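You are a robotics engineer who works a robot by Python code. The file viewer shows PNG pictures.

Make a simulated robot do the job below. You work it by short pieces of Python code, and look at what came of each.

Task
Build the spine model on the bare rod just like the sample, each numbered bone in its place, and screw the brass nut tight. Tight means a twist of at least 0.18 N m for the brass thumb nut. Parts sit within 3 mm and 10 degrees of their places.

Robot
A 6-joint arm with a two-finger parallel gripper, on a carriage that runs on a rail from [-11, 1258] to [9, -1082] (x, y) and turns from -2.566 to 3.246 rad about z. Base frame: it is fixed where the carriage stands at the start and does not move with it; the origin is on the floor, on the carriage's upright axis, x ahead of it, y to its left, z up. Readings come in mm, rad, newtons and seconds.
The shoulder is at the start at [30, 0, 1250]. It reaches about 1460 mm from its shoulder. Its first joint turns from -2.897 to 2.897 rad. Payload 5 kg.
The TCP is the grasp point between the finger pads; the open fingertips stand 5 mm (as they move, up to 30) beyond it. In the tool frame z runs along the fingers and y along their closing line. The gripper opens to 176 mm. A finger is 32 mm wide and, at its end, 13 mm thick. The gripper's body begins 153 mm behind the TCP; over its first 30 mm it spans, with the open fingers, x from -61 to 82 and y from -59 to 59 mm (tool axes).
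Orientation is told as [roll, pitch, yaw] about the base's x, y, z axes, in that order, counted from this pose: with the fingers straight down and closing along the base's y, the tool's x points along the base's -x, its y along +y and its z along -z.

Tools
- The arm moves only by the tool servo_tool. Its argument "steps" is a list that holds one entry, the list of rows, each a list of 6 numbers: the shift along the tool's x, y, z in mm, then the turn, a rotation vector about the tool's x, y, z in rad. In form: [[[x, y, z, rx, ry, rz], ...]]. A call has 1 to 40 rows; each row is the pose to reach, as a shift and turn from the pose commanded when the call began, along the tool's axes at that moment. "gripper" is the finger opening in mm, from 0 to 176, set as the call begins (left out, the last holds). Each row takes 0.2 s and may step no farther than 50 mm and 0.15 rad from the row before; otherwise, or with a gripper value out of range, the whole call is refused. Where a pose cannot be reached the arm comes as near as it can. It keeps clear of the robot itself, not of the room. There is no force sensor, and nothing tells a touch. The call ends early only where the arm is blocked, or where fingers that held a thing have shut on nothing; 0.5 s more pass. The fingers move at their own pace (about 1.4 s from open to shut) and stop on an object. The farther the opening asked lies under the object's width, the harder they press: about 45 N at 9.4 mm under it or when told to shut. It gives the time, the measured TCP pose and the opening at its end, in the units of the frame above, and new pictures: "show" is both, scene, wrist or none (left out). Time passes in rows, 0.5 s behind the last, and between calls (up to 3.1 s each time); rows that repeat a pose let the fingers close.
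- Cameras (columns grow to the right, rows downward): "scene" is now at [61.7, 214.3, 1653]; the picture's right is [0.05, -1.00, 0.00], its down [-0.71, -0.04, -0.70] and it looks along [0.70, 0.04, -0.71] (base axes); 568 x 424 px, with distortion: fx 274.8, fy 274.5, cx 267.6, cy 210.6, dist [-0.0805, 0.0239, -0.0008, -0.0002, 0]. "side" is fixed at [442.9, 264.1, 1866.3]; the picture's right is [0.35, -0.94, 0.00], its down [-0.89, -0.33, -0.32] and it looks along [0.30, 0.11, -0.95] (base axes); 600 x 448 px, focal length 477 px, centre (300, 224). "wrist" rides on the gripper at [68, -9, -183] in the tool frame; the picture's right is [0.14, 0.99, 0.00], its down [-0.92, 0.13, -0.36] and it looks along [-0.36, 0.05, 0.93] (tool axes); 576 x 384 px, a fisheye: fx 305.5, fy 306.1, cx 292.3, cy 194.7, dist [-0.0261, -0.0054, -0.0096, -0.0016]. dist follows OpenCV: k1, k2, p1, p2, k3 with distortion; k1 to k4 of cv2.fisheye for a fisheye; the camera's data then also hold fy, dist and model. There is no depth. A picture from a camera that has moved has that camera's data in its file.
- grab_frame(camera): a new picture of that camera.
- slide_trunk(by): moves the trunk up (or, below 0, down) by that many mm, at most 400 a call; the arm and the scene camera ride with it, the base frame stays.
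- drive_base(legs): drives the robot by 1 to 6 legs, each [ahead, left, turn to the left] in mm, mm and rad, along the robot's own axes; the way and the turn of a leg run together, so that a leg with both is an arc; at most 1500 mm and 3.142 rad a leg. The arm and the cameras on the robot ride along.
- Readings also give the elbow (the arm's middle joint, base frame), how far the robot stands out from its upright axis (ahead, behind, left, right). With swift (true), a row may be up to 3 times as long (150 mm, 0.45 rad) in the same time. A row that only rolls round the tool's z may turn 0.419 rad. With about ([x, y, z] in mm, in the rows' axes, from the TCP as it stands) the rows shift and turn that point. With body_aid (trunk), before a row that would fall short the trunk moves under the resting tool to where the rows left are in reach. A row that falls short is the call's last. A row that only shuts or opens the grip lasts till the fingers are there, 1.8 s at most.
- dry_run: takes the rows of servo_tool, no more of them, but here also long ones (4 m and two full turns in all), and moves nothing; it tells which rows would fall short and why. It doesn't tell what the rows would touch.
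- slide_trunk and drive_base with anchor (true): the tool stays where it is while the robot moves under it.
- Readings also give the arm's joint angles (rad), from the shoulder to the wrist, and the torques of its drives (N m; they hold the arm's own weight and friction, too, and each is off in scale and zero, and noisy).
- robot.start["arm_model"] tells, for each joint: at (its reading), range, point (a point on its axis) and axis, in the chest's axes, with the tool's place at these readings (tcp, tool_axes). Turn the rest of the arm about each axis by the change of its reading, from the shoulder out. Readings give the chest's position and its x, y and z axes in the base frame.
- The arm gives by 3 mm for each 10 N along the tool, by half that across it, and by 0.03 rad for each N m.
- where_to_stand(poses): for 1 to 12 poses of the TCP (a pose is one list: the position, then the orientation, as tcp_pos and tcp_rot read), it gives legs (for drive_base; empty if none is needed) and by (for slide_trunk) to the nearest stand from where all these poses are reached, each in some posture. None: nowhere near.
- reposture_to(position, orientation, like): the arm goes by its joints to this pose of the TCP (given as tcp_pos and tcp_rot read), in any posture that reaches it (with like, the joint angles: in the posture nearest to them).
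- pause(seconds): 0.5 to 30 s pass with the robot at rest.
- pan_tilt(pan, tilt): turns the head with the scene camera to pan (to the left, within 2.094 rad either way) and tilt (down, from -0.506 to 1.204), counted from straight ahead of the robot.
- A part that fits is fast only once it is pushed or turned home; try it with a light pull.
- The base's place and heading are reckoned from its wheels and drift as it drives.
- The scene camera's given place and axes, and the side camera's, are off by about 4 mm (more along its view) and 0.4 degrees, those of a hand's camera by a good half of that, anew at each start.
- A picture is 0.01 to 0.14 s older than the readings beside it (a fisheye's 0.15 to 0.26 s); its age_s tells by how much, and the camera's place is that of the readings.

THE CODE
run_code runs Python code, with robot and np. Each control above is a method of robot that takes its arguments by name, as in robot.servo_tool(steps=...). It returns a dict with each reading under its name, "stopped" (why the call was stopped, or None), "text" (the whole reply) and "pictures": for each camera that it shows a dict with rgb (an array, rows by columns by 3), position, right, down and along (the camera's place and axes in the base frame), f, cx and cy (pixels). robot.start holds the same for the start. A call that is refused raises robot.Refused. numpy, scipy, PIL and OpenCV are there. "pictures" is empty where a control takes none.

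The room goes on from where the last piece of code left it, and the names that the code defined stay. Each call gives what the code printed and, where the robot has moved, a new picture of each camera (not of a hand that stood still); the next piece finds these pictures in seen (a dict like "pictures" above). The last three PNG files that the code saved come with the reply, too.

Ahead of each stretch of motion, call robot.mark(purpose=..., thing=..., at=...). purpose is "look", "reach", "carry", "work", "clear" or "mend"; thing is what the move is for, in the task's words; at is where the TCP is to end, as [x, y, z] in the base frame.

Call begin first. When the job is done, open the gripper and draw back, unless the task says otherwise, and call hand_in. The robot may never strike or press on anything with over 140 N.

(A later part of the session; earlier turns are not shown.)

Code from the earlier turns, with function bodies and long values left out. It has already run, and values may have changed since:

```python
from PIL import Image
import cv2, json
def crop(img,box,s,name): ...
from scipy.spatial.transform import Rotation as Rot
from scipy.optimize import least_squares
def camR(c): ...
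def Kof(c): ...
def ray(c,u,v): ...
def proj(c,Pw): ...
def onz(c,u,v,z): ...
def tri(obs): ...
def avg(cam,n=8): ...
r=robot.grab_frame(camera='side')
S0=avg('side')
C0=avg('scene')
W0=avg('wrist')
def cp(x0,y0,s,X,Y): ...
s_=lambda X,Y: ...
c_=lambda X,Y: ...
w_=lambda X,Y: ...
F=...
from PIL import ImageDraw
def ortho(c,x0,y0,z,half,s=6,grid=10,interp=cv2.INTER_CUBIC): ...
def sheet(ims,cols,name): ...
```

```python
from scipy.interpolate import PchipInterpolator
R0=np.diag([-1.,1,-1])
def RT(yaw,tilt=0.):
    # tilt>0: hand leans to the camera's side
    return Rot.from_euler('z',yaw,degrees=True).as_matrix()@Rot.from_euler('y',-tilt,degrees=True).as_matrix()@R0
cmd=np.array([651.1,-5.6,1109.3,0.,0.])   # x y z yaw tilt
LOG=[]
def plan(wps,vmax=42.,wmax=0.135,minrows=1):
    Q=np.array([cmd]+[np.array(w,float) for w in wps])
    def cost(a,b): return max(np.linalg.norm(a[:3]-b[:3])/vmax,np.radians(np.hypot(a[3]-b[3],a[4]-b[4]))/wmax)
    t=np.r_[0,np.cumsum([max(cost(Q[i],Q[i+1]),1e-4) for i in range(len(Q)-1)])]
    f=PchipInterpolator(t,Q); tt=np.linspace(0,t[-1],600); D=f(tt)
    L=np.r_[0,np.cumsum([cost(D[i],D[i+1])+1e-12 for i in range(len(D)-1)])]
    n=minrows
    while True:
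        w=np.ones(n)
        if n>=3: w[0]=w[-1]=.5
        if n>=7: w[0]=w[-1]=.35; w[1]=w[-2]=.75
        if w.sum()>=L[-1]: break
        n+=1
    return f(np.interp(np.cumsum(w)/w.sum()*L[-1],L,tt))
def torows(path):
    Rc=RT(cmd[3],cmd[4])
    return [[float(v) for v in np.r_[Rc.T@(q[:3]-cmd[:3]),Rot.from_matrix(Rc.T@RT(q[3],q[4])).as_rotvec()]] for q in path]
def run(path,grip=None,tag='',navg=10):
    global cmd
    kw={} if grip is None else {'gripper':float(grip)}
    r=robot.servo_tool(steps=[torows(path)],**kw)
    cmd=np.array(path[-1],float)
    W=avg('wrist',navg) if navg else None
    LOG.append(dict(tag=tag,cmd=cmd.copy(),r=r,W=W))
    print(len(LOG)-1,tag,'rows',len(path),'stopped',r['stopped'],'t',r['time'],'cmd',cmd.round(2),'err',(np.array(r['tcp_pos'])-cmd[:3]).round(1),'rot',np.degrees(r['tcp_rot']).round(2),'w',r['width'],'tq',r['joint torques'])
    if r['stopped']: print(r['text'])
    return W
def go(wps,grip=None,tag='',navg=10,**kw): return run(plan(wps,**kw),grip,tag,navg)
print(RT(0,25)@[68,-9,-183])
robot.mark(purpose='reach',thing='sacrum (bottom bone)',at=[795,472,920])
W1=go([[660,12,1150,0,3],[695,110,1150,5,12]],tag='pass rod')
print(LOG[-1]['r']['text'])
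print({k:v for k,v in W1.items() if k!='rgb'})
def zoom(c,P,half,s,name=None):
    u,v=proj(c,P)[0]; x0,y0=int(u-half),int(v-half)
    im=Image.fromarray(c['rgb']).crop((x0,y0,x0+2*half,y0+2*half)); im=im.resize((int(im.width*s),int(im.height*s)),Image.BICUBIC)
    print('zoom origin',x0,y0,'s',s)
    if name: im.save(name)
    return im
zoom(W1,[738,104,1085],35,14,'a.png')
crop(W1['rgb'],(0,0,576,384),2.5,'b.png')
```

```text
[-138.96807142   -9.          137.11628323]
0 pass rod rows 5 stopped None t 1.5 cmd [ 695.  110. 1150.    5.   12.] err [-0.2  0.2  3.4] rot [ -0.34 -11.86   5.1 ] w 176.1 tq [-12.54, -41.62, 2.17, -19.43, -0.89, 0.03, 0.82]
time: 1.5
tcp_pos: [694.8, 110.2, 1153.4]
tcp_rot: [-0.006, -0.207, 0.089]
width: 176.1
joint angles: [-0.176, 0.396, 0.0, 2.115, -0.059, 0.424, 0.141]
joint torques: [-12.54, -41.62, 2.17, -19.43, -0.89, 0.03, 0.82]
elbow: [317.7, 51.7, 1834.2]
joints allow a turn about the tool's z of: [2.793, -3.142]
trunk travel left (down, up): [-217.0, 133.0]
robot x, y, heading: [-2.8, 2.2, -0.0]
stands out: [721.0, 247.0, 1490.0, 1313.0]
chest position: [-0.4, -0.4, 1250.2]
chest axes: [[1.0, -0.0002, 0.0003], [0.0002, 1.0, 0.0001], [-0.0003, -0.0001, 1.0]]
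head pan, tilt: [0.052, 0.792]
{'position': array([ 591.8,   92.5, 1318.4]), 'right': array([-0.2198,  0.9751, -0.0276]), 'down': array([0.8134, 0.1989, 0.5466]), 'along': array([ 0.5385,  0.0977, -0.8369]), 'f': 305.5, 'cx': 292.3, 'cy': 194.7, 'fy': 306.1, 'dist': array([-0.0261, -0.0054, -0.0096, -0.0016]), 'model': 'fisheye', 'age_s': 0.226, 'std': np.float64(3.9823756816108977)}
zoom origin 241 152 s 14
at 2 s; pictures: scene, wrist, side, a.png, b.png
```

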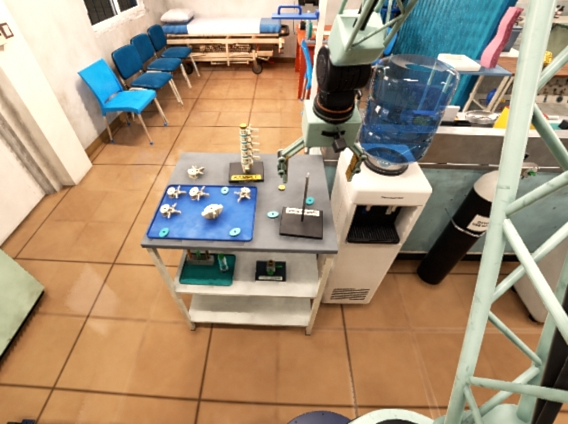

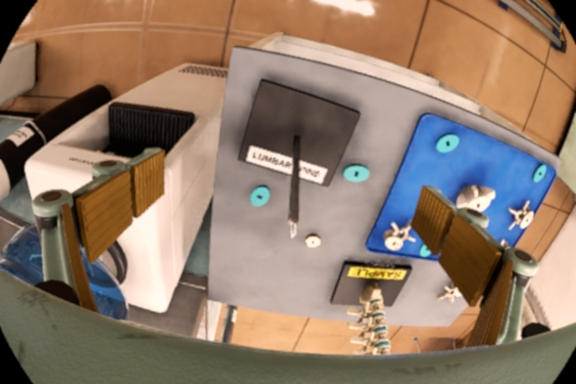

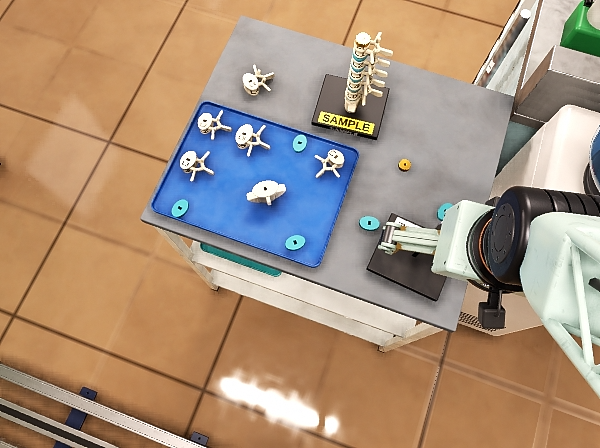

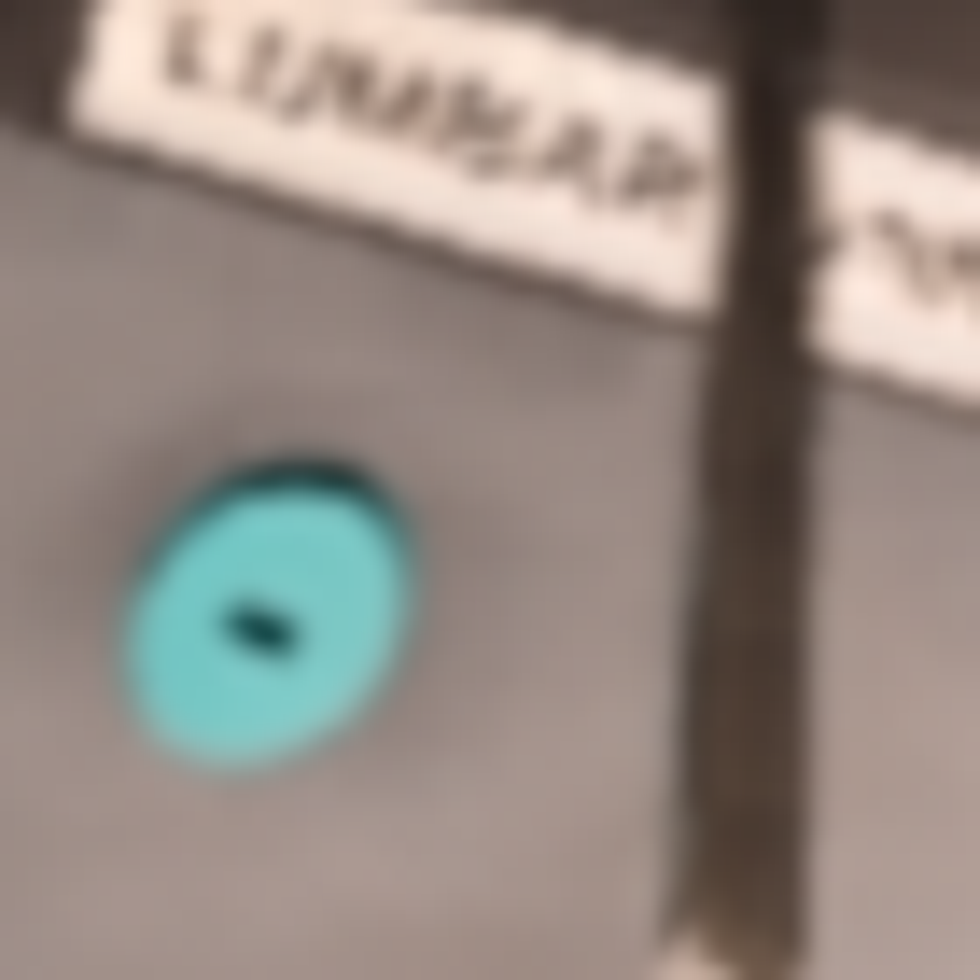

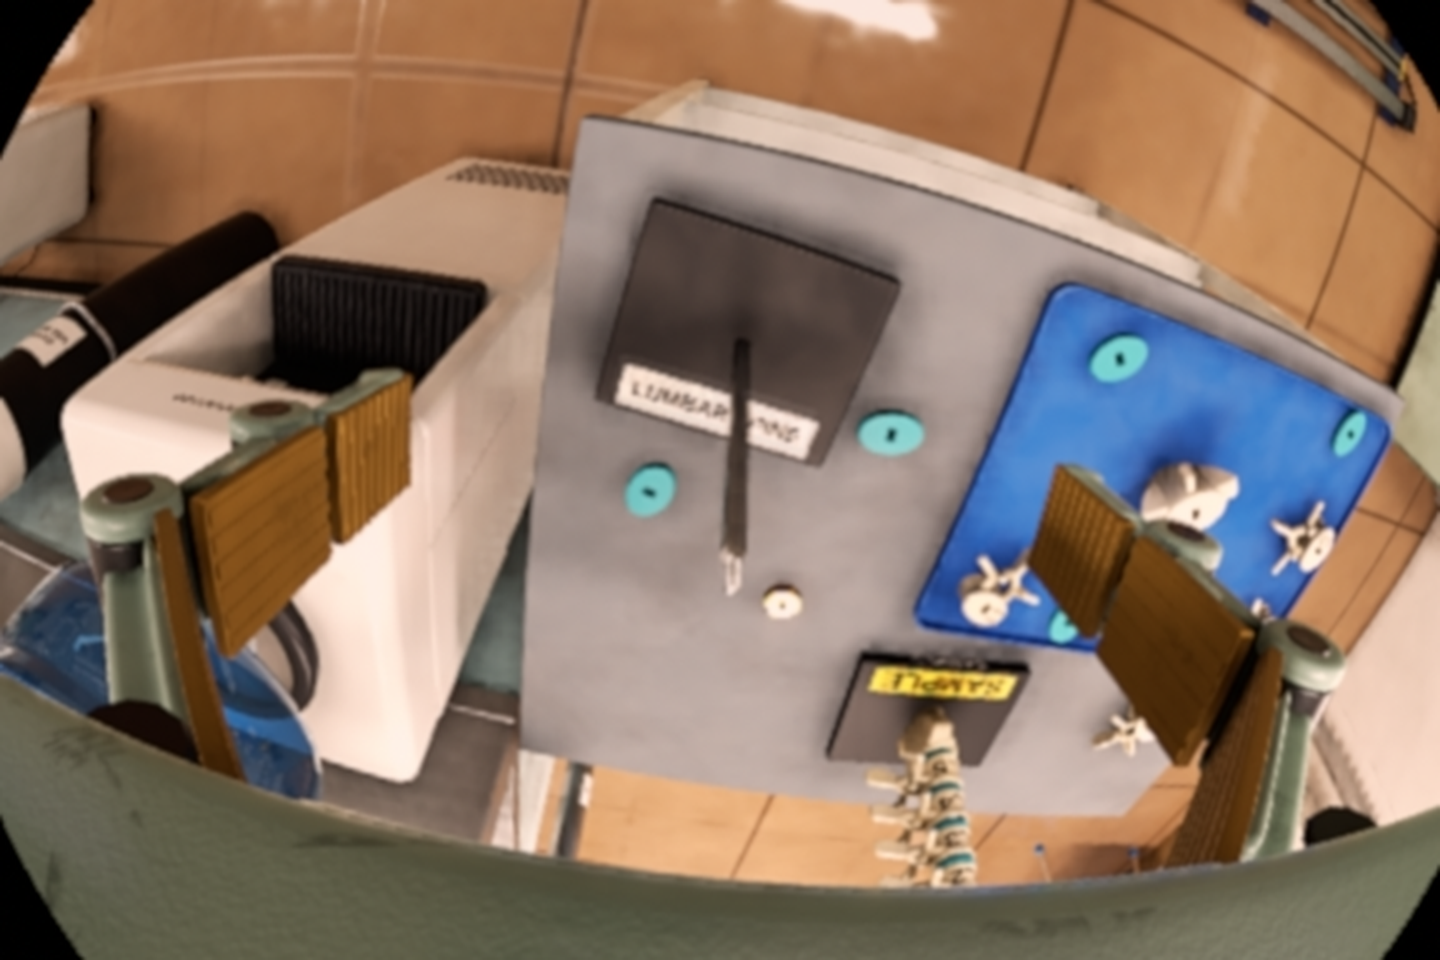

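```python
S1=avg('side');C1=avg('scene');W1b=avg('wrist',16)
print({k:v for k,v in W1b.items() if k!='rgb'})
print({k:v for k,v in seen['wrist'].items() if k!='rgb'})
sv=cmd.copy(); cmd=np.array([651.1,-5.6,1109.3,0.,0.]); print(plan([[660,12,1150,0,3],[695,110,1150,5,12]]).round(1)); cmd=sv
print(np.abs(W1b['rgb'].astype(float)-W1['rgb']).mean(), np.abs(S1['rgb'].astype(float)-seen['side']['rgb']).mean())
crop(S1['rgb'],(350,190,470,320),8,'a.png')
crop(W1b['rgb'],(225,65,385,255),7,'b.png')
crop(W1b['rgb'],(275,200,325,255),18,'c.png')
```

```text
{'position': array([ 591.8,   92.5, 1318.4]), 'right': array([-0.2198,  0.9751, -0.0276]), 'down': array([0.8134, 0.1989, 0.5466]), 'along': array([ 0.5385,  0.0977, -0.8369]), 'f': 305.5, 'cx': 292.3, 'cy': 194.7, 'fy': 306.1, 'dist': array([-0.0261, -0.0054, -0.0096, -0.0016]), 'model': 'fisheye', 'age_s': 0.226, 'std': np.float64(4.553120415130066)}
{'position': array([ 591.8,   92.5, 1318.4]), 'right': array([-0.2198,  0.9751, -0.0276]), 'down': array([0.8134, 0.1989, 0.5466]), 'along': array([ 0.5385,  0.0977, -0.8369]), 'f': 305.5, 'cx': 292.3, 'cy': 194.7, 'fy': 306.1, 'dist': array([-0.0261, -0.0054, -0.0096, -0.0016]), 'model': 'fisheye', 'age_s': 0.226}
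[[ 6.5360e+02 -1.4000e+00  1.1275e+03  0.0000e+00  9.0000e-01]
 [ 6.6380e+02  2.0900e+01  1.1500e+03  1.0000e-01  4.1000e+00]
 [ 6.7700e+02  5.6300e+01  1.1500e+03  1.8000e+00  7.7000e+00]
 [ 6.8910e+02  9.2100e+01  1.1500e+03  3.9000e+00  1.0600e+01]
 [ 6.9500e+02  1.1000e+02  1.1500e+03  5.0000e+00  1.2000e+01]]
4.083282093942901 0.6192522321428572
at 2 s; pictures: a.png, b.png, c.png
```

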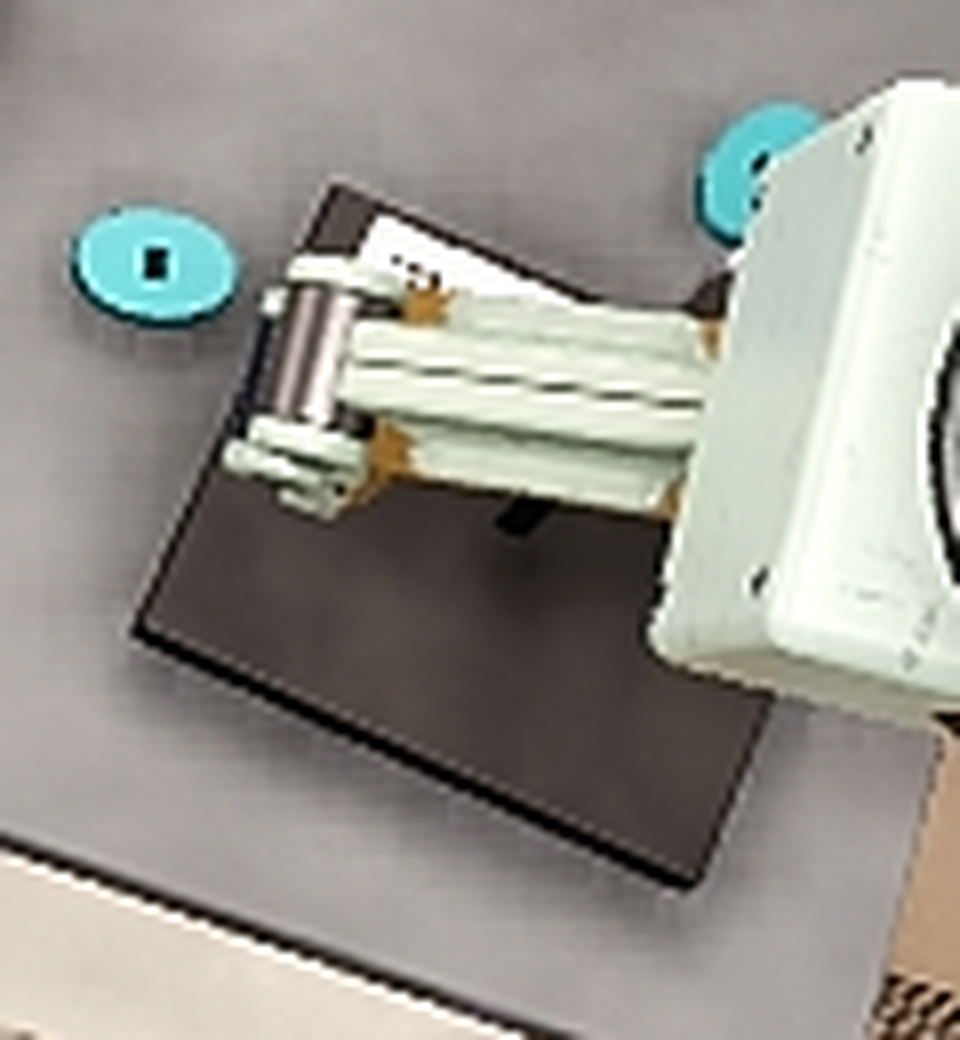

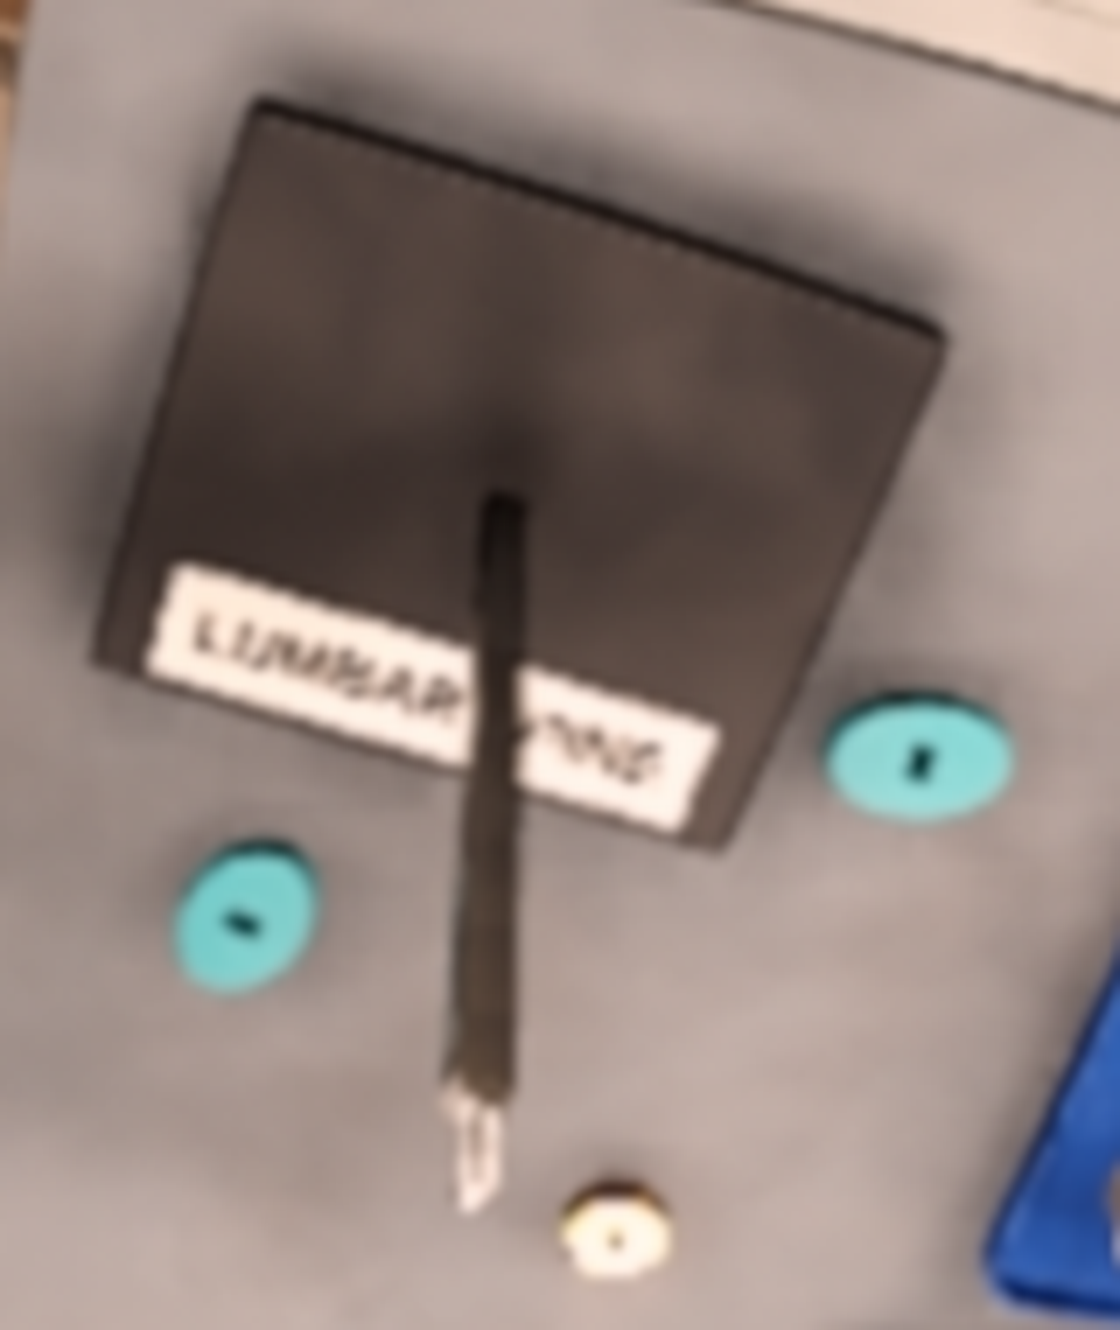

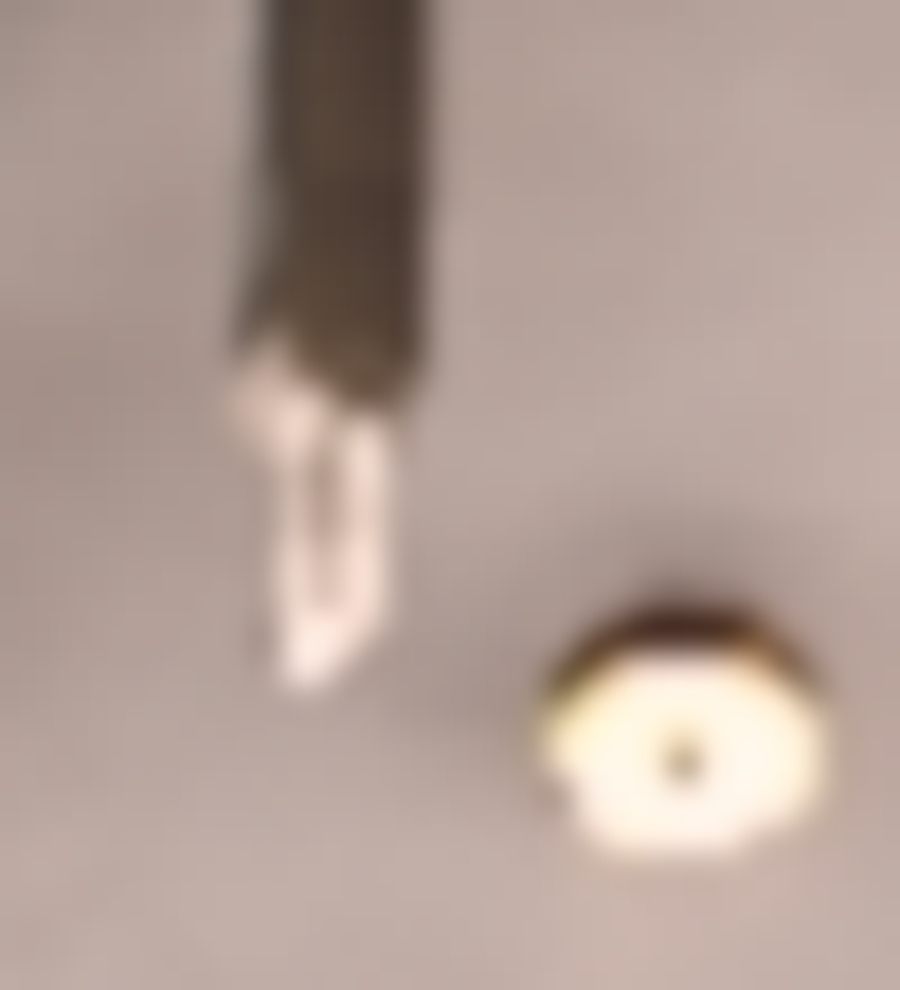

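```python
robot.mark(purpose='reach',thing='sacrum (bottom bone)',at=[788,470,915])
W2=go([[715,260,1130,17,19],[748,444,1005,33.4,28]],grip=112,tag='hover sacrum')
print({k:v for k,v in W2.items() if k!='rgb'})
crop(W2['rgb'],(0,0,576,384),2.5,'b.png')
zoom(W2,[797,476,890],60,9,'a.png')
```

```text
1 hover sacrum rows 11 stopped None t 4.6 cmd [ 748.   444.  1005.    33.4   28. ] err [-1.5 -0.6 -0. ] rot [ -0.06 -27.67  33.12] w 111.9 tq [-12.13, -56.22, 0.7, -17.25, 0.36, -0.82, 0.14]
{'position': array([ 631.2,  356.1, 1137. ]), 'right': array([-0.645 ,  0.7616, -0.063 ]), 'down': array([0.4727, 0.4624, 0.7502]), 'along': array([ 0.6005,  0.4541, -0.6582]), 'f': 305.5, 'cx': 292.3, 'cy': 194.7, 'fy': 306.1, 'dist': array([-0.0261, -0.0054, -0.0096, -0.0016]), 'model': 'fisheye', 'age_s': 0.215, 'std': np.float64(4.338289725320527)}
zoom origin 232 85 s 9
at 5 s; pictures: scene, wrist, side, b.png, a.png
```

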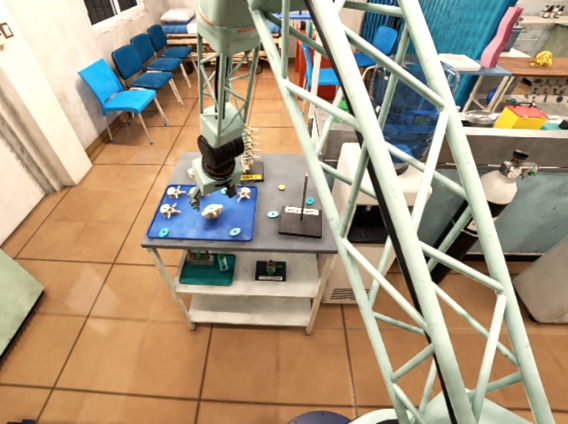

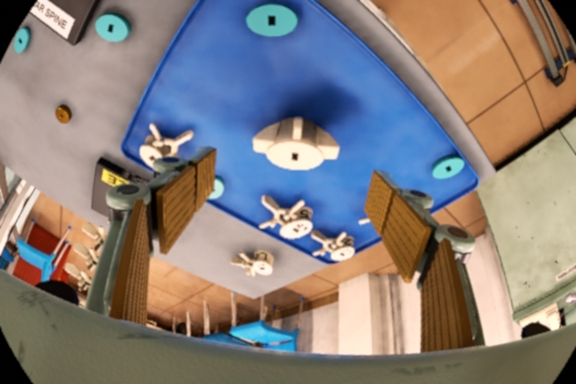

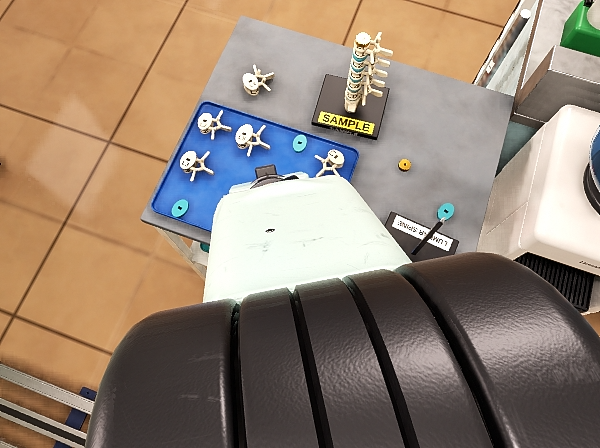

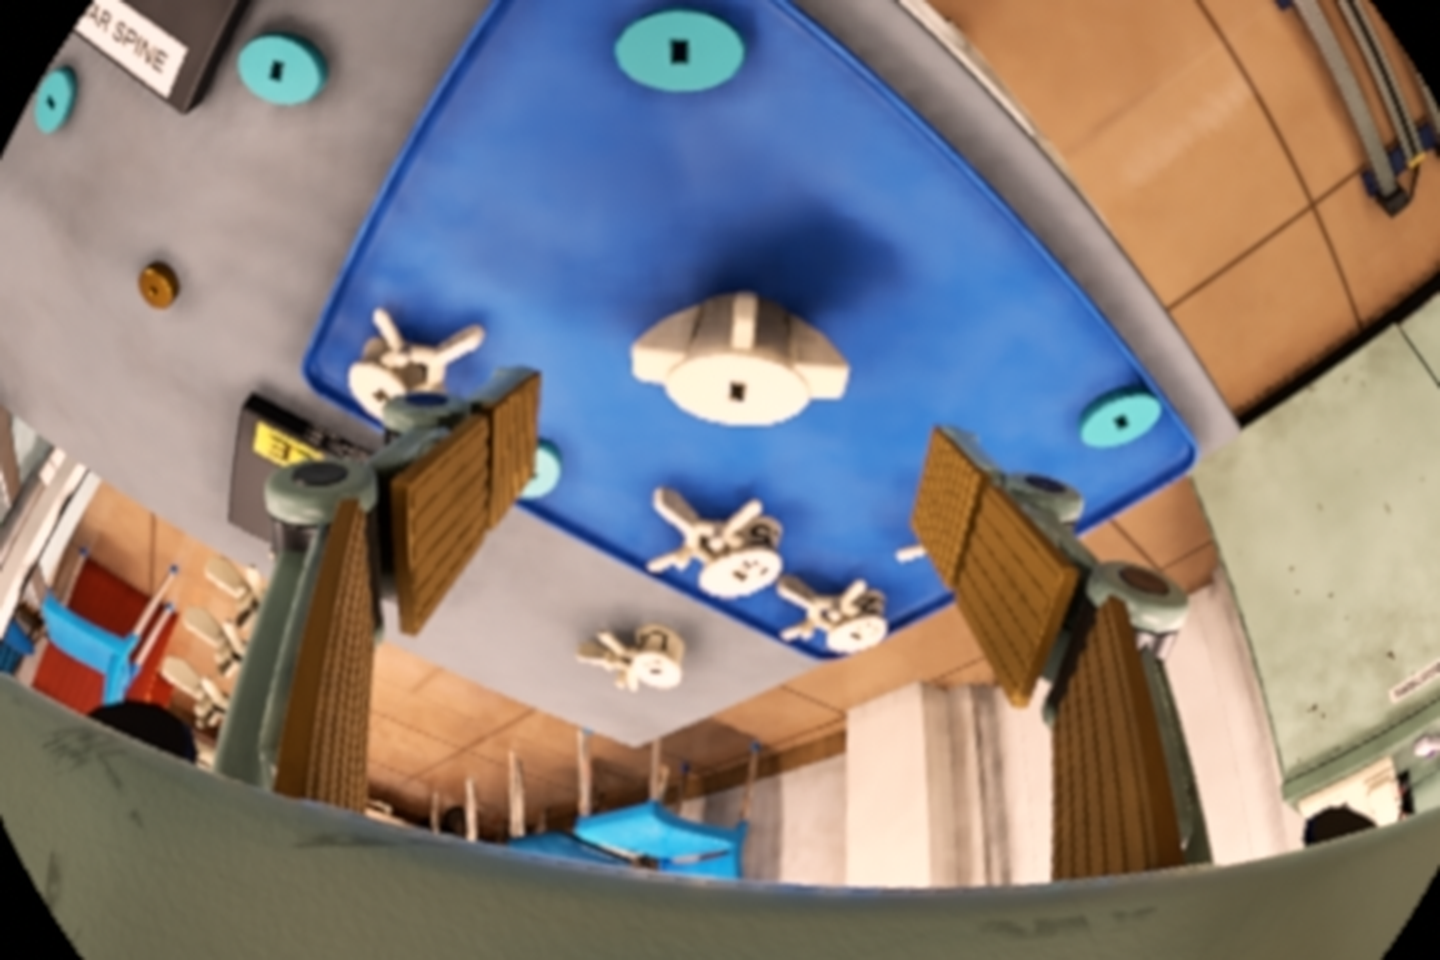

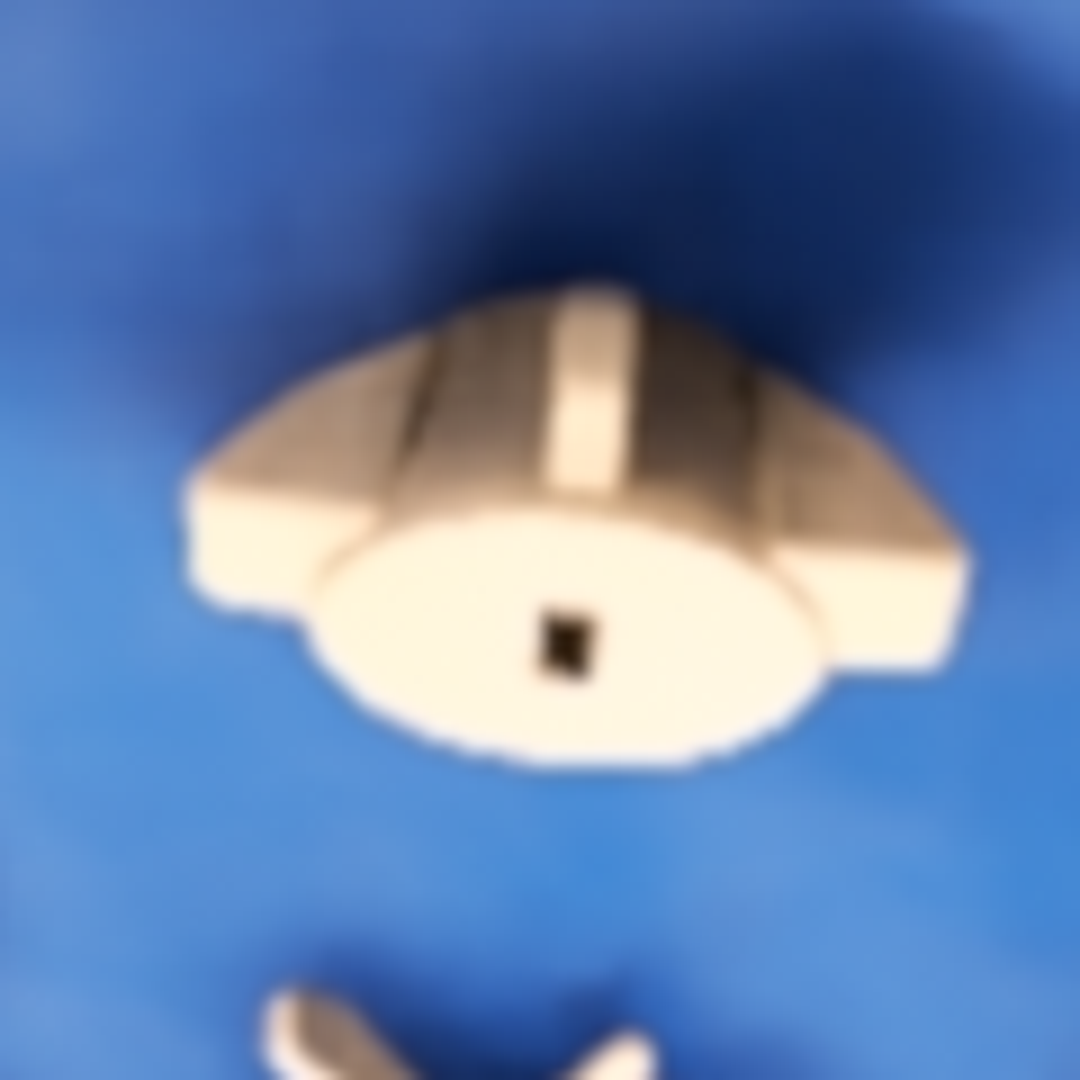

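```python
S2=avg('side');C2=avg('scene')
def Rread(r): return Rot.from_euler('xyz',r['tcp_rot']).as_matrix()@R0
for r,W in [(robot.start,W0)]+[(l['r'],l['W']) for l in LOG]:
    R=Rread(r); print((R.T@(W['position']-r['tcp_pos'])).round(2),(R.T@camR(W)).T.round(4).tolist())
def hole(c,u,v,r=3.5,it=5):
    g=c['rgb'][...,1].astype(np.float32); s=6
    for _ in range(it):
        a=np.arange(-r*s,r*s+1)/s; U,V=np.meshgrid(a,a)
        p=cv2.remap(g,(u+U).astype(np.float32),(v+V).astype(np.float32),cv2.INTER_LINEAR)
        rr=np.hypot(U,V); bg=np.median(p[(rr>r*.8)&(rr<=r)]); mn=p[rr<=r*.7].min()
        w=np.clip(bg-p-.15*(bg-mn),0,None)*(rr<=r)
        u+=(w*U).sum()/w.sum(); v+=(w*V).sum()/w.sum()
    return u,v
VIEWS={'S':S0,'C':C0,'W0':W0,'W1':W1b,'W2':W2}
OBS=[]  # view, point, u,v, sigma
def add(view,pt,uv,sig=.3,r=None,img=None):
    global OBS
    u,v=uv
    if r:
        u2,v2=hole(img or VIEWS[view],u,v,r)
        if np.hypot(u2-u,v2-v)>1.0: print('moved',view,pt,round(u2-u,2),round(v2-v,2))
        u,v=u2,v2
    OBS=[o for o in OBS if not(o[0]==view and o[1]==pt)]
    OBS.append((view,pt,u,v,sig))
for k in ['dA','dB','dC','dD','dE','nut','sac','vR','vT','vA','vB','vC']:
    for c,u,v in F[k]:
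        n='S' if c is S0 else 'C' if c is C0 else 'W0'
        if n=='C' and k in('dA','nut','vR','vT','vA','vB','vC'): add(n,k,(u,v),.6); continue
        add(n,k,(u,v),.3,r=2.2 if (n=='C' or (k,n)==('dD','W0')) else 3)
q=lambda X,Y:cp(0,0,2.5,X,Y)
for k,X,Y in [('dA',649,492),('dB',891,434),('dC',1119,358),('dD',1351,433),('nut',782,605),('sac',1195,512),('vR',985,608),('vC',1319,548)]: add('W1',k,q(X,Y),.3,r=2.5 if k in('dD','vC','vR','nut') else 3.5)
for k,X,Y,r in [('dA',50,102,3.5),('dB',276,70,6),('dC',679,51,7),('dD',1121,421,4.5),('nut',154,290,2.5),('sac',737,391,6),('vB',739,575,None),('vT',656,670,2.5),('vA',856,633,None)]: add('W2',k,q(X,Y),.3 if r else .6,r=r)
add('W2','t3',q(638,745),.7); add('S','t3',F['t3'][0][1:],.6); add('C','t3',F['t3'][1][1:],.6); add('W1','t3',q(1124,814),.7)
add('W1','t2',q(582,117),.6); add('S','t2',F['t2'][0][1:],.6); add('C','t2',F['t2'][1][1:],.6); add('W0','t2',F['t2'][2][1:],.6)
crop(W2['rgb'],(170,130,420,250),5.6,'a.png')
crop(S2['rgb'],(380,195,470,270),12,'b.png')
crop(C2['rgb'],(265,165,335,245),12,'c.png')
```

```text
[  67.2   -10.48 -184.49] [[0.1375, 0.9905, 0.001], [-0.9232, 0.1285, -0.3624], [-0.3591, 0.0488, 0.9321]]
[  68.03   -9.57 -182.83] [[0.1351, 0.9908, -0.0061], [-0.9225, 0.1236, -0.3655], [-0.3614, 0.055, 0.9307]]
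[  66.46  -10.31 -183.89] [[0.1392, 0.9903, -0.0028], [-0.9228, 0.1287, -0.3633], [-0.3594, 0.0532, 0.9317]]
moved W1 vC -0.3 1.22
at 5 s; pictures: a.png, b.png, c.png
```

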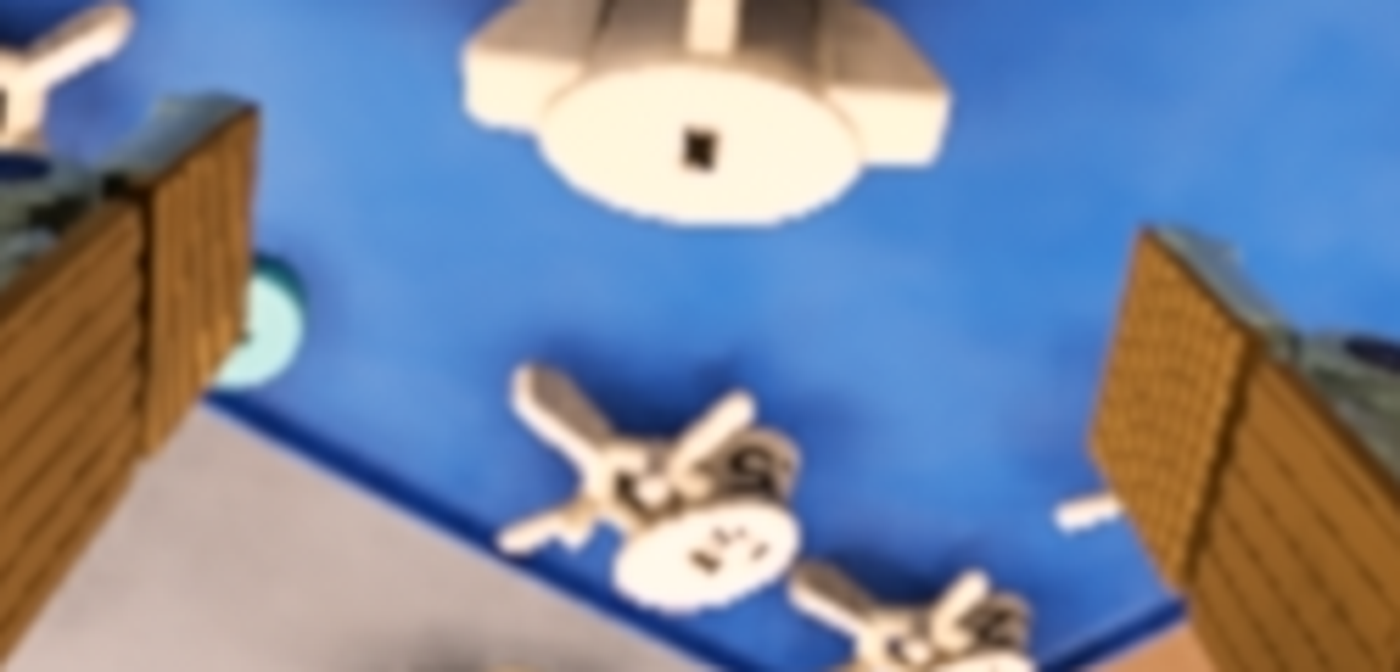

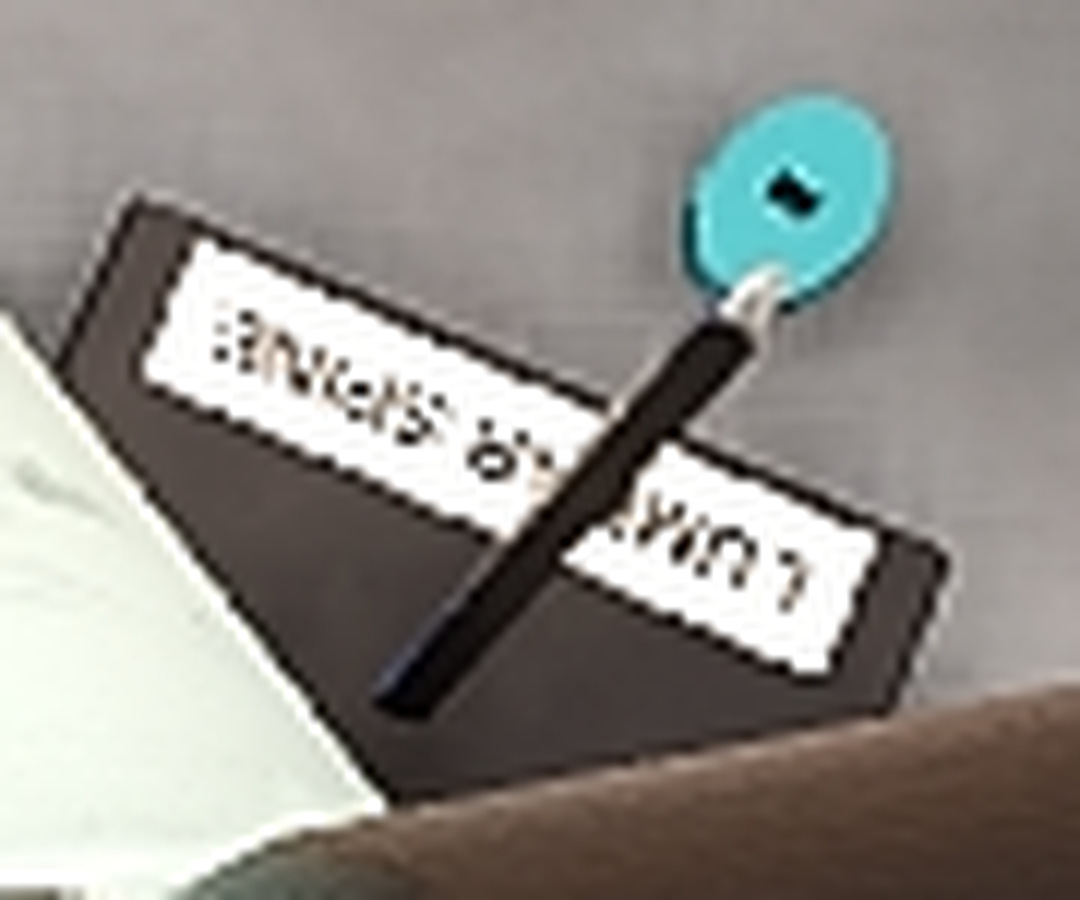

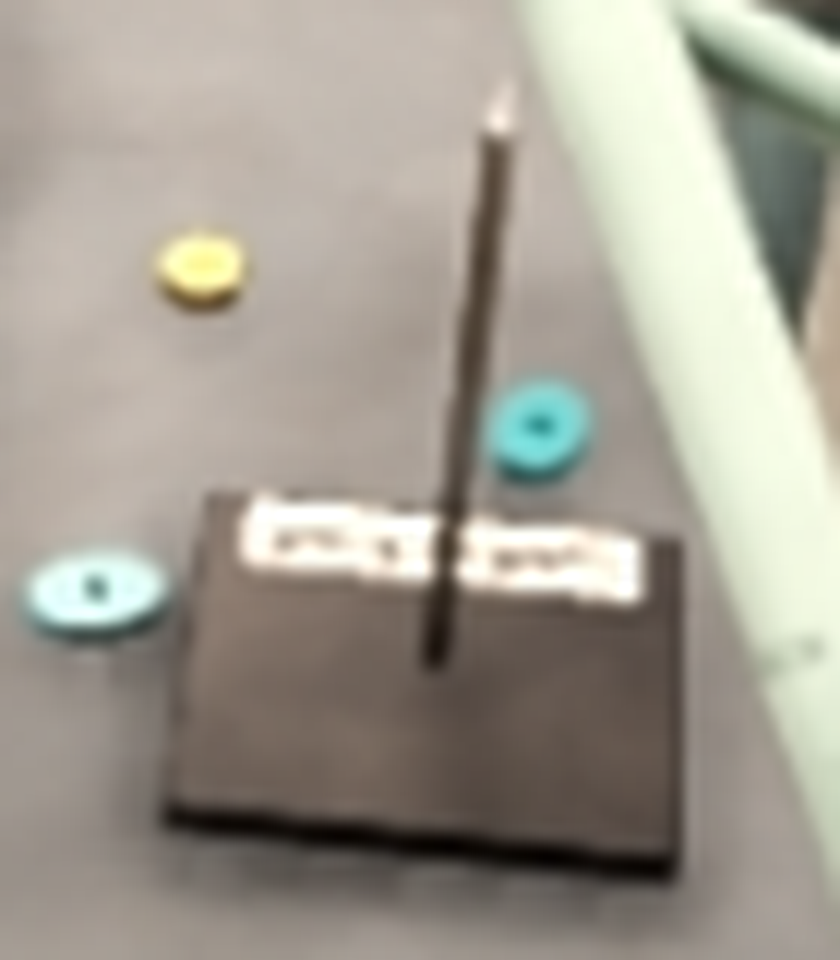

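```python
a=lambda X,Y:cp(380,195,12,X,Y); b=lambda X,Y:cp(265,165,12,X,Y); w=lambda X,Y:cp(225,65,7,X,Y)
add('S','tip',a(772,268),.5); add('C','tip',b(505,85),.7); add('W1','tip',cp(275,200,18,312,688),.5)
for k,sa,sb,sw in [('l1',(204,236),(246,496),(682,832)),('l2',(141,378),(238,570),(722,730)),('l3',(823,679),(644,605),(178,562)),('l4',(883,538),(645,535),(143,672)),('b1',(136,190),(208,492),(726,855)),('b4',(952,555),(685,538),(88,662))]:
    add('S',k,a(*sa),.5); add('C',k,b(*sb),.6); add('W1',k,w(*sw),.5)
add('W2','l1',q(166,101),.6); add('W2','l2',q(189,49),.6); add('W2','b1',q(187,113),.6)
add('S','b2',cp(350,190,8,131,630),.6); add('C','b2',b(163,805),.6); add('W1','b2',w(947,342),.6)
add('S','b3',cp(350,190,8,700,880),.6); add('C','b3',b(680,853),.6); add('W1','b3',w(255,108),.6)
def corr(c,d):
    c2=dict(c); R=camR(c); U,_,Vt=np.linalg.svd(R); R=U@Vt
    c2['position']=c['position']+R@d[:3]; R=R@Rot.from_rotvec(d[3:]).as_matrix()
    c2['right'],c2['down'],c2['along']=R.T; return c2
PTS={}; HE=np.zeros(6); DV={}
CONS=[lambda P:(P['dA'][2]-P['dB'][2])/.1,lambda P:(P['dC'][2]-P['dD'][2])/.1,lambda P:(P['dC'][2]-P['dE'][2])/.1,lambda P:(P['t2'][2]-P['t3'][2])/.5]
for k in ['l2','l3','l4','b1','b2','b3','b4']: CONS.append(lambda P,k=k:(P[k][2]-P['l1'][2])/.3)
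from scipy.sparse import lil_matrix
def BA(verbose=True,sp=.3,sr=.001):
    global HE
    vs=sorted({o[0] for o in OBS}); cnt={}
    for o in OBS: cnt[o[1]]=cnt.get(o[1],0)+1
    ps=[k for k in cnt if cnt[k]>1]
    for k in ps:
        if k not in PTS: PTS[k]=tri([(VIEWS[o[0]],o[2],o[3]) for o in OBS if o[1]==k])[0]
    byv={v:[o for o in OBS if o[0]==v and o[1] in ps] for v in vs}
    idx={v:[ps.index(o[1]) for o in byv[v]] for v in vs}; uv={v:np.array([o[2:4] for o in byv[v]]) for v in vs}; sg={v:np.array([o[4] for o in byv[v]])[:,None] for v in vs}
    x0=np.r_[HE,np.concatenate([DV.get(v,np.zeros(6)) for v in vs]),np.concatenate([PTS[k] for k in ps])]
    def f(x,det=False):
        he=x[:6]; X=x[6+6*len(vs):].reshape(-1,3); out=[he/np.r_[2.3,2.3,3.5,[.004]*3]]; D={}
        for i,v in enumerate(vs):
            d=x[6+6*i:12+6*i]
            if v[0]=='W': c=corr(VIEWS[v],he+d); out.append(d/np.r_[[sp]*3,[sr]*3])
            else: c=corr(VIEWS[v],d); out.append(d/np.r_[4,4,7,[.007]*3])
            e=proj(c,X[idx[v]])-uv[v]; D[v]=e; z=(e/sg[v]).ravel(); out.append(np.sign(z)*np.sqrt(8*(np.sqrt(1+z*z/4)-1)))
        Pd=dict(zip(ps,X)); out.append([g(Pd) for g in CONS]); out+= [g(he) for g in HECONS]
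        return D if det else np.concatenate(out)
    s=least_squares(f,x0,x_scale='jac'); x=s.x; HE=x[:6].copy()
    sd=np.sqrt(np.diag(np.linalg.pinv(s.jac.T@s.jac)))
    for i,v in enumerate(vs): DV[v]=x[6+6*i:12+6*i].copy()
    for i,k in enumerate(ps): PTS[k]=x[6+6*len(vs):].reshape(-1,3)[i].copy()
    print('HE',HE.round(4),'sd',sd[:6].round(4),'cost',round(s.cost,1),len(s.fun)-len(x))
    if verbose:
        D=f(x,True)
        for v in vs: print(v,DV[v].round(4),'rms',np.sqrt((D[v]**2).mean()).round(2),[(o[1],e.round(1).tolist()) for o,e in zip(byv[v],D[v]) if np.abs(e).max()>.8])
        for i,k in enumerate(ps): print(k,PTS[k].round(1),sd[6+6*len(vs):].reshape(-1,3)[i].round(1))
HECONS=[]
np.set_printoptions(suppress=True,linewidth=160)
BA()
def mount():
    L=[(robot.start,W0)]+[(l['r'],l['W']) for l in LOG if l['W'] is not None]
    t=np.mean([Rread(r).T@(W['position']-r['tcp_pos']) for r,W in L],0)
    R=Rot.from_matrix([Rread(r).T@camR(W) for r,W in L]).mean().as_matrix()
    return t,R
MT,MR=mount(); MT=np.array([67.5,-9.5,-183.5])
def toolcam(he=None):
    c=dict(W0); c['position']=MT; c['right'],c['down'],c['along']=MR.T
    return corr(c,HE if he is None else he)
def ony(c,u,v,y):
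    d=ray(c,u,v); return c['position']+d*(y-c['position'][1])/d[1]
f2=lambda X,Y:cp(170,130,5.6,X,Y)
for he in (np.zeros(6),HE):
    tc=toolcam(he)
    print([ony(tc,*f2(X,Y),y).round(1) for X,Y,y in [(260,103,-56),(243,338,-56),(1141,226,56),(1086,445,56)]])
    print([ony(tc,*q(X,Y),y).round(1) for X,Y,y in [(412,375,-88),(410,485,-88),(1058,464,88),(1029,562,88)]])
```

```text
HE [ 1.6876  0.9785  1.2082  0.0029 -0.0006 -0.005 ] sd [1.6977 1.5613 2.3339 0.0024 0.0021 0.0023] cost 92.7 112
C [ -1.7505   1.5628 -11.0858  -0.0052  -0.0036   0.0083] rms 0.38 [('b2', [0.5, 0.9]), ('b3', [0.3, 1.1])]
S [-0.3171  3.1407 -5.5566 -0.0009 -0.0027  0.0006] rms 0.48 [('t2', [-0.9, -0.1]), ('l3', [0.3, 1.4]), ('l4', [0.4, 1.2]), ('b1', [0.0, 0.8]), ('b4', [0.6, 1.6]), ('b2', [0.9, 0.1])]
W0 [ 0.1871  0.051  -0.1125 -0.0004  0.0018  0.0003] rms 0.18 []
W1 [-0.2257  0.0184  0.1558  0.0005 -0.0015 -0.0007] rms 0.92 [('nut', [-0.3, -1.0]), ('t3', [-0.8, 0.6]), ('l1', [-0.6, 3.0]), ('l2', [0.1, 2.5]), ('l3', [0.4, 1.0]), ('l4', [0.5, 1.1]), ('b1', [0.3, 2.4]), ('b4', [0.6, 1.2])]
W2 [ 0.0673 -0.0528 -0.0344  0.0001 -0.0003  0.0001] rms 0.53 [('l1', [1.2, -1.5]), ('l2', [0.4, -1.7])]
dA [898.7  88.5 865.7] [2.3 2.3 2.9]
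dB [812.7 240.7 865.7] [2.1 2.1 2.9]
dC [712.1 379.3 868.5] [1.9 2.1 2.8]
dD [696.9 650.  868.5] [2.  2.9 2.8]
dE [943.8 454.6 868.5] [2.8 2.6 2.9]
nut [976.  207.2 868.1] [2.6 2.4 3.1]
sac [792.5 478.5 909.1] [2.3 2.4 3. ]
vR [930.8 361.4 884.9] [2.6 2.5 3.2]
vT [1052.6  622.3  883.5] [3.5 3.2 3.3]
vA [914.3 682.8 881.7] [3.  3.3 3.5]
vB [911.4 580.1 887.8] [2.9 2.9 3.5]
vC [806.7 676.2 884.5] [2.5 3.2 3.4]
t3 [1248.9  734.6  854. ] [5.2 4.3 3.8]
t2 [652.1  -1.2 853.9] [2.  2.  3.8]
tip [ 777.3  128.8 1102.7] [2.7 2.  3.4]
l1 [849.6 189.3 871.6] [2.4 2.3 3. ]
l2 [818.9 191.6 871.6] [2.3 2.2 3. ]
l3 [803.5  58.3 871.6] [2.3 2.2 3. ]
l4 [833.7  54.8 871.6] [2.4 2.3 3. ]
b1 [851.9 202.8 871.5] [2.3 2.2 3. ]
b4 [834.2  41.7 871.6] [2.4 2.3 3. ]
b2 [708.9 213.3 871.6] [2.  2.1 3. ]
b3 [695.   55.2 871.6] [2.1 2.1 3. ]
[array([ 15.5, -56. ,  22.6]), array([-15.6, -56. ,  20.7]), array([15.9, 56. , 18.4]), array([-15.3,  56. ,  20.2])]
[array([ 15.5, -88. ,   3.7]), array([-15.6, -88. ,   2.2]), array([15.7, 88. , -0.2]), array([-14.3,  88. ,  -0.1])]
[array([ 13. , -56. ,  30.1]), array([-19.3, -56. ,  28.9]), array([16.8, 56. , 14.7]), array([-13.5,  56. ,  16.1])]
[array([ 13.5, -88. ,   8.2]), array([-18.4, -88. ,   7. ]), array([16.4, 88. , -2.1]), array([-13. ,  88. ,  -2.1])]
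at 5 s; pictures: none, as the robot has not moved
```

```python
ims=[Image.fromarray(c['rgb']).crop((265,165,335,245)).resize((700,800),Image.BICUBIC) for c in (C1,C2)]
sheet(ims,2,'a.png')
ims=[Image.fromarray(c['rgb']).crop((380,200,420,240)).resize((640,640),Image.BICUBIC) for c in (S1,S2)]
sheet(ims,2,'b.png')
st=['tip','l1','l2','l3','l4','b1','b2','b3','b4']
OBS=[o for o in OBS if not(o[0]=='W1' and o[1] in st) and o[1] not in('b2','b3')]
CONS=CONS[:4]
for k in ['l2','l3','l4','b1','b4']: CONS.append(lambda P,k=k:(P[k][2]-P['l1'][2])/.3)
def fcons(pix,wd):
    def g(he):
        tc=toolcam(he); p=np.array([ony(tc,*uv,y*wd/2) for uv,y in zip(pix,(-1,-1,1,1))])
        return np.array([p[:2,0].mean()/.4,p[2:,0].mean()/.4,(p[:2,2].mean()-p[2:,2].mean())/1.5])
    return g
FP=[([f2(260,103),f2(243,338),f2(1141,226),f2(1086,445)],112),([q(412,375),q(410,485),q(1058,464),q(1029,562)],176)]
HECONS=[fcons(*x) for x in FP]
BA()
for pix,wd in FP: print([ony(toolcam(),*uv,y*wd/2).round(1) for uv,y in zip(pix,(-1,-1,1,1))])
```

```text
HE [-0.427   0.5336  1.2133  0.0036  0.     -0.0029] sd [0.3682 0.9815 1.9885 0.0022 0.0015 0.0017] cost 23.7 96
C [-2.0941 -0.0807 -7.3846 -0.0054 -0.0024  0.0055] rms 0.24 []
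S [-0.1174  1.2545 -2.9861 -0.0022 -0.0012 -0.001 ] rms 0.25 [('t2', [-0.9, 0.8])]
W0 [ 0.2228  0.1445 -0.087  -0.0008  0.0017  0.0003] rms 0.22 []
W1 [-0.29   -0.1673  0.0725  0.0011 -0.0018  0.0001] rms 0.24 []
W2 [ 0.0626  0.019   0.0184 -0.0001  0.0001 -0.0009] rms 0.21 []
dA [899.4  86.8 864.8] [1.4 0.6 2.7]
dB [813.6 239.2 864.8] [1.2 0.7 2.7]
dC [712.6 377.6 869. ] [1.1 0.9 2.7]
dD [697.6 647.8 869. ] [1.3 1.9 2.7]
dE [944.  453.1 869. ] [1.9 1.3 2.7]
nut [977.4 205.6 866.8] [1.7 0.7 2.9]
sac [793.3 476.8 908.9] [1.5 1.3 2.8]
vR [932.1 360.2 883.3] [1.8 1.1 3. ]
vT [1052.5  620.3  883.5] [2.7 1.8 3.1]
vA [914.3 680.3 882.1] [2.3 2.2 3.3]
vB [911.7 578.2 887.8] [2.3 1.8 3.3]
vC [807.  673.7 885.1] [1.9 2.3 3.2]
t3 [1247.3  731.6  854.7] [4.2 2.9 3.6]
t2 [652.   -2.4 854.7] [1.  0.8 3.6]
tip [ 777.4  129.1 1106.5] [2.9 1.4 5.2]
l1 [851.3 188.  872.7] [1.7 1.  3. ]
l2 [820.3 191.3 872.7] [1.6 1.  3. ]
l3 [807.5  59.  872.7] [1.7 1.2 3. ]
l4 [837.4  55.7 872.7] [1.8 1.2 3. ]
b1 [852.5 202.5 872.6] [1.7 1.  3. ]
b4 [838.4  43.  872.7] [1.8 1.2 3. ]
[array([ 15.6, -56. ,  21.6]), array([-15.3, -56. ,  20.2]), array([15.4, 56. , 21.1]), array([-15.8,  56. ,  22.6])]
[array([ 15.2, -88. ,   3.7]), array([-15.8, -88. ,   2.5]), array([15.4, 88. ,  1.9]), array([-14.7,  88. ,   2. ])]
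at 5 s; pictures: a.png, b.png
```

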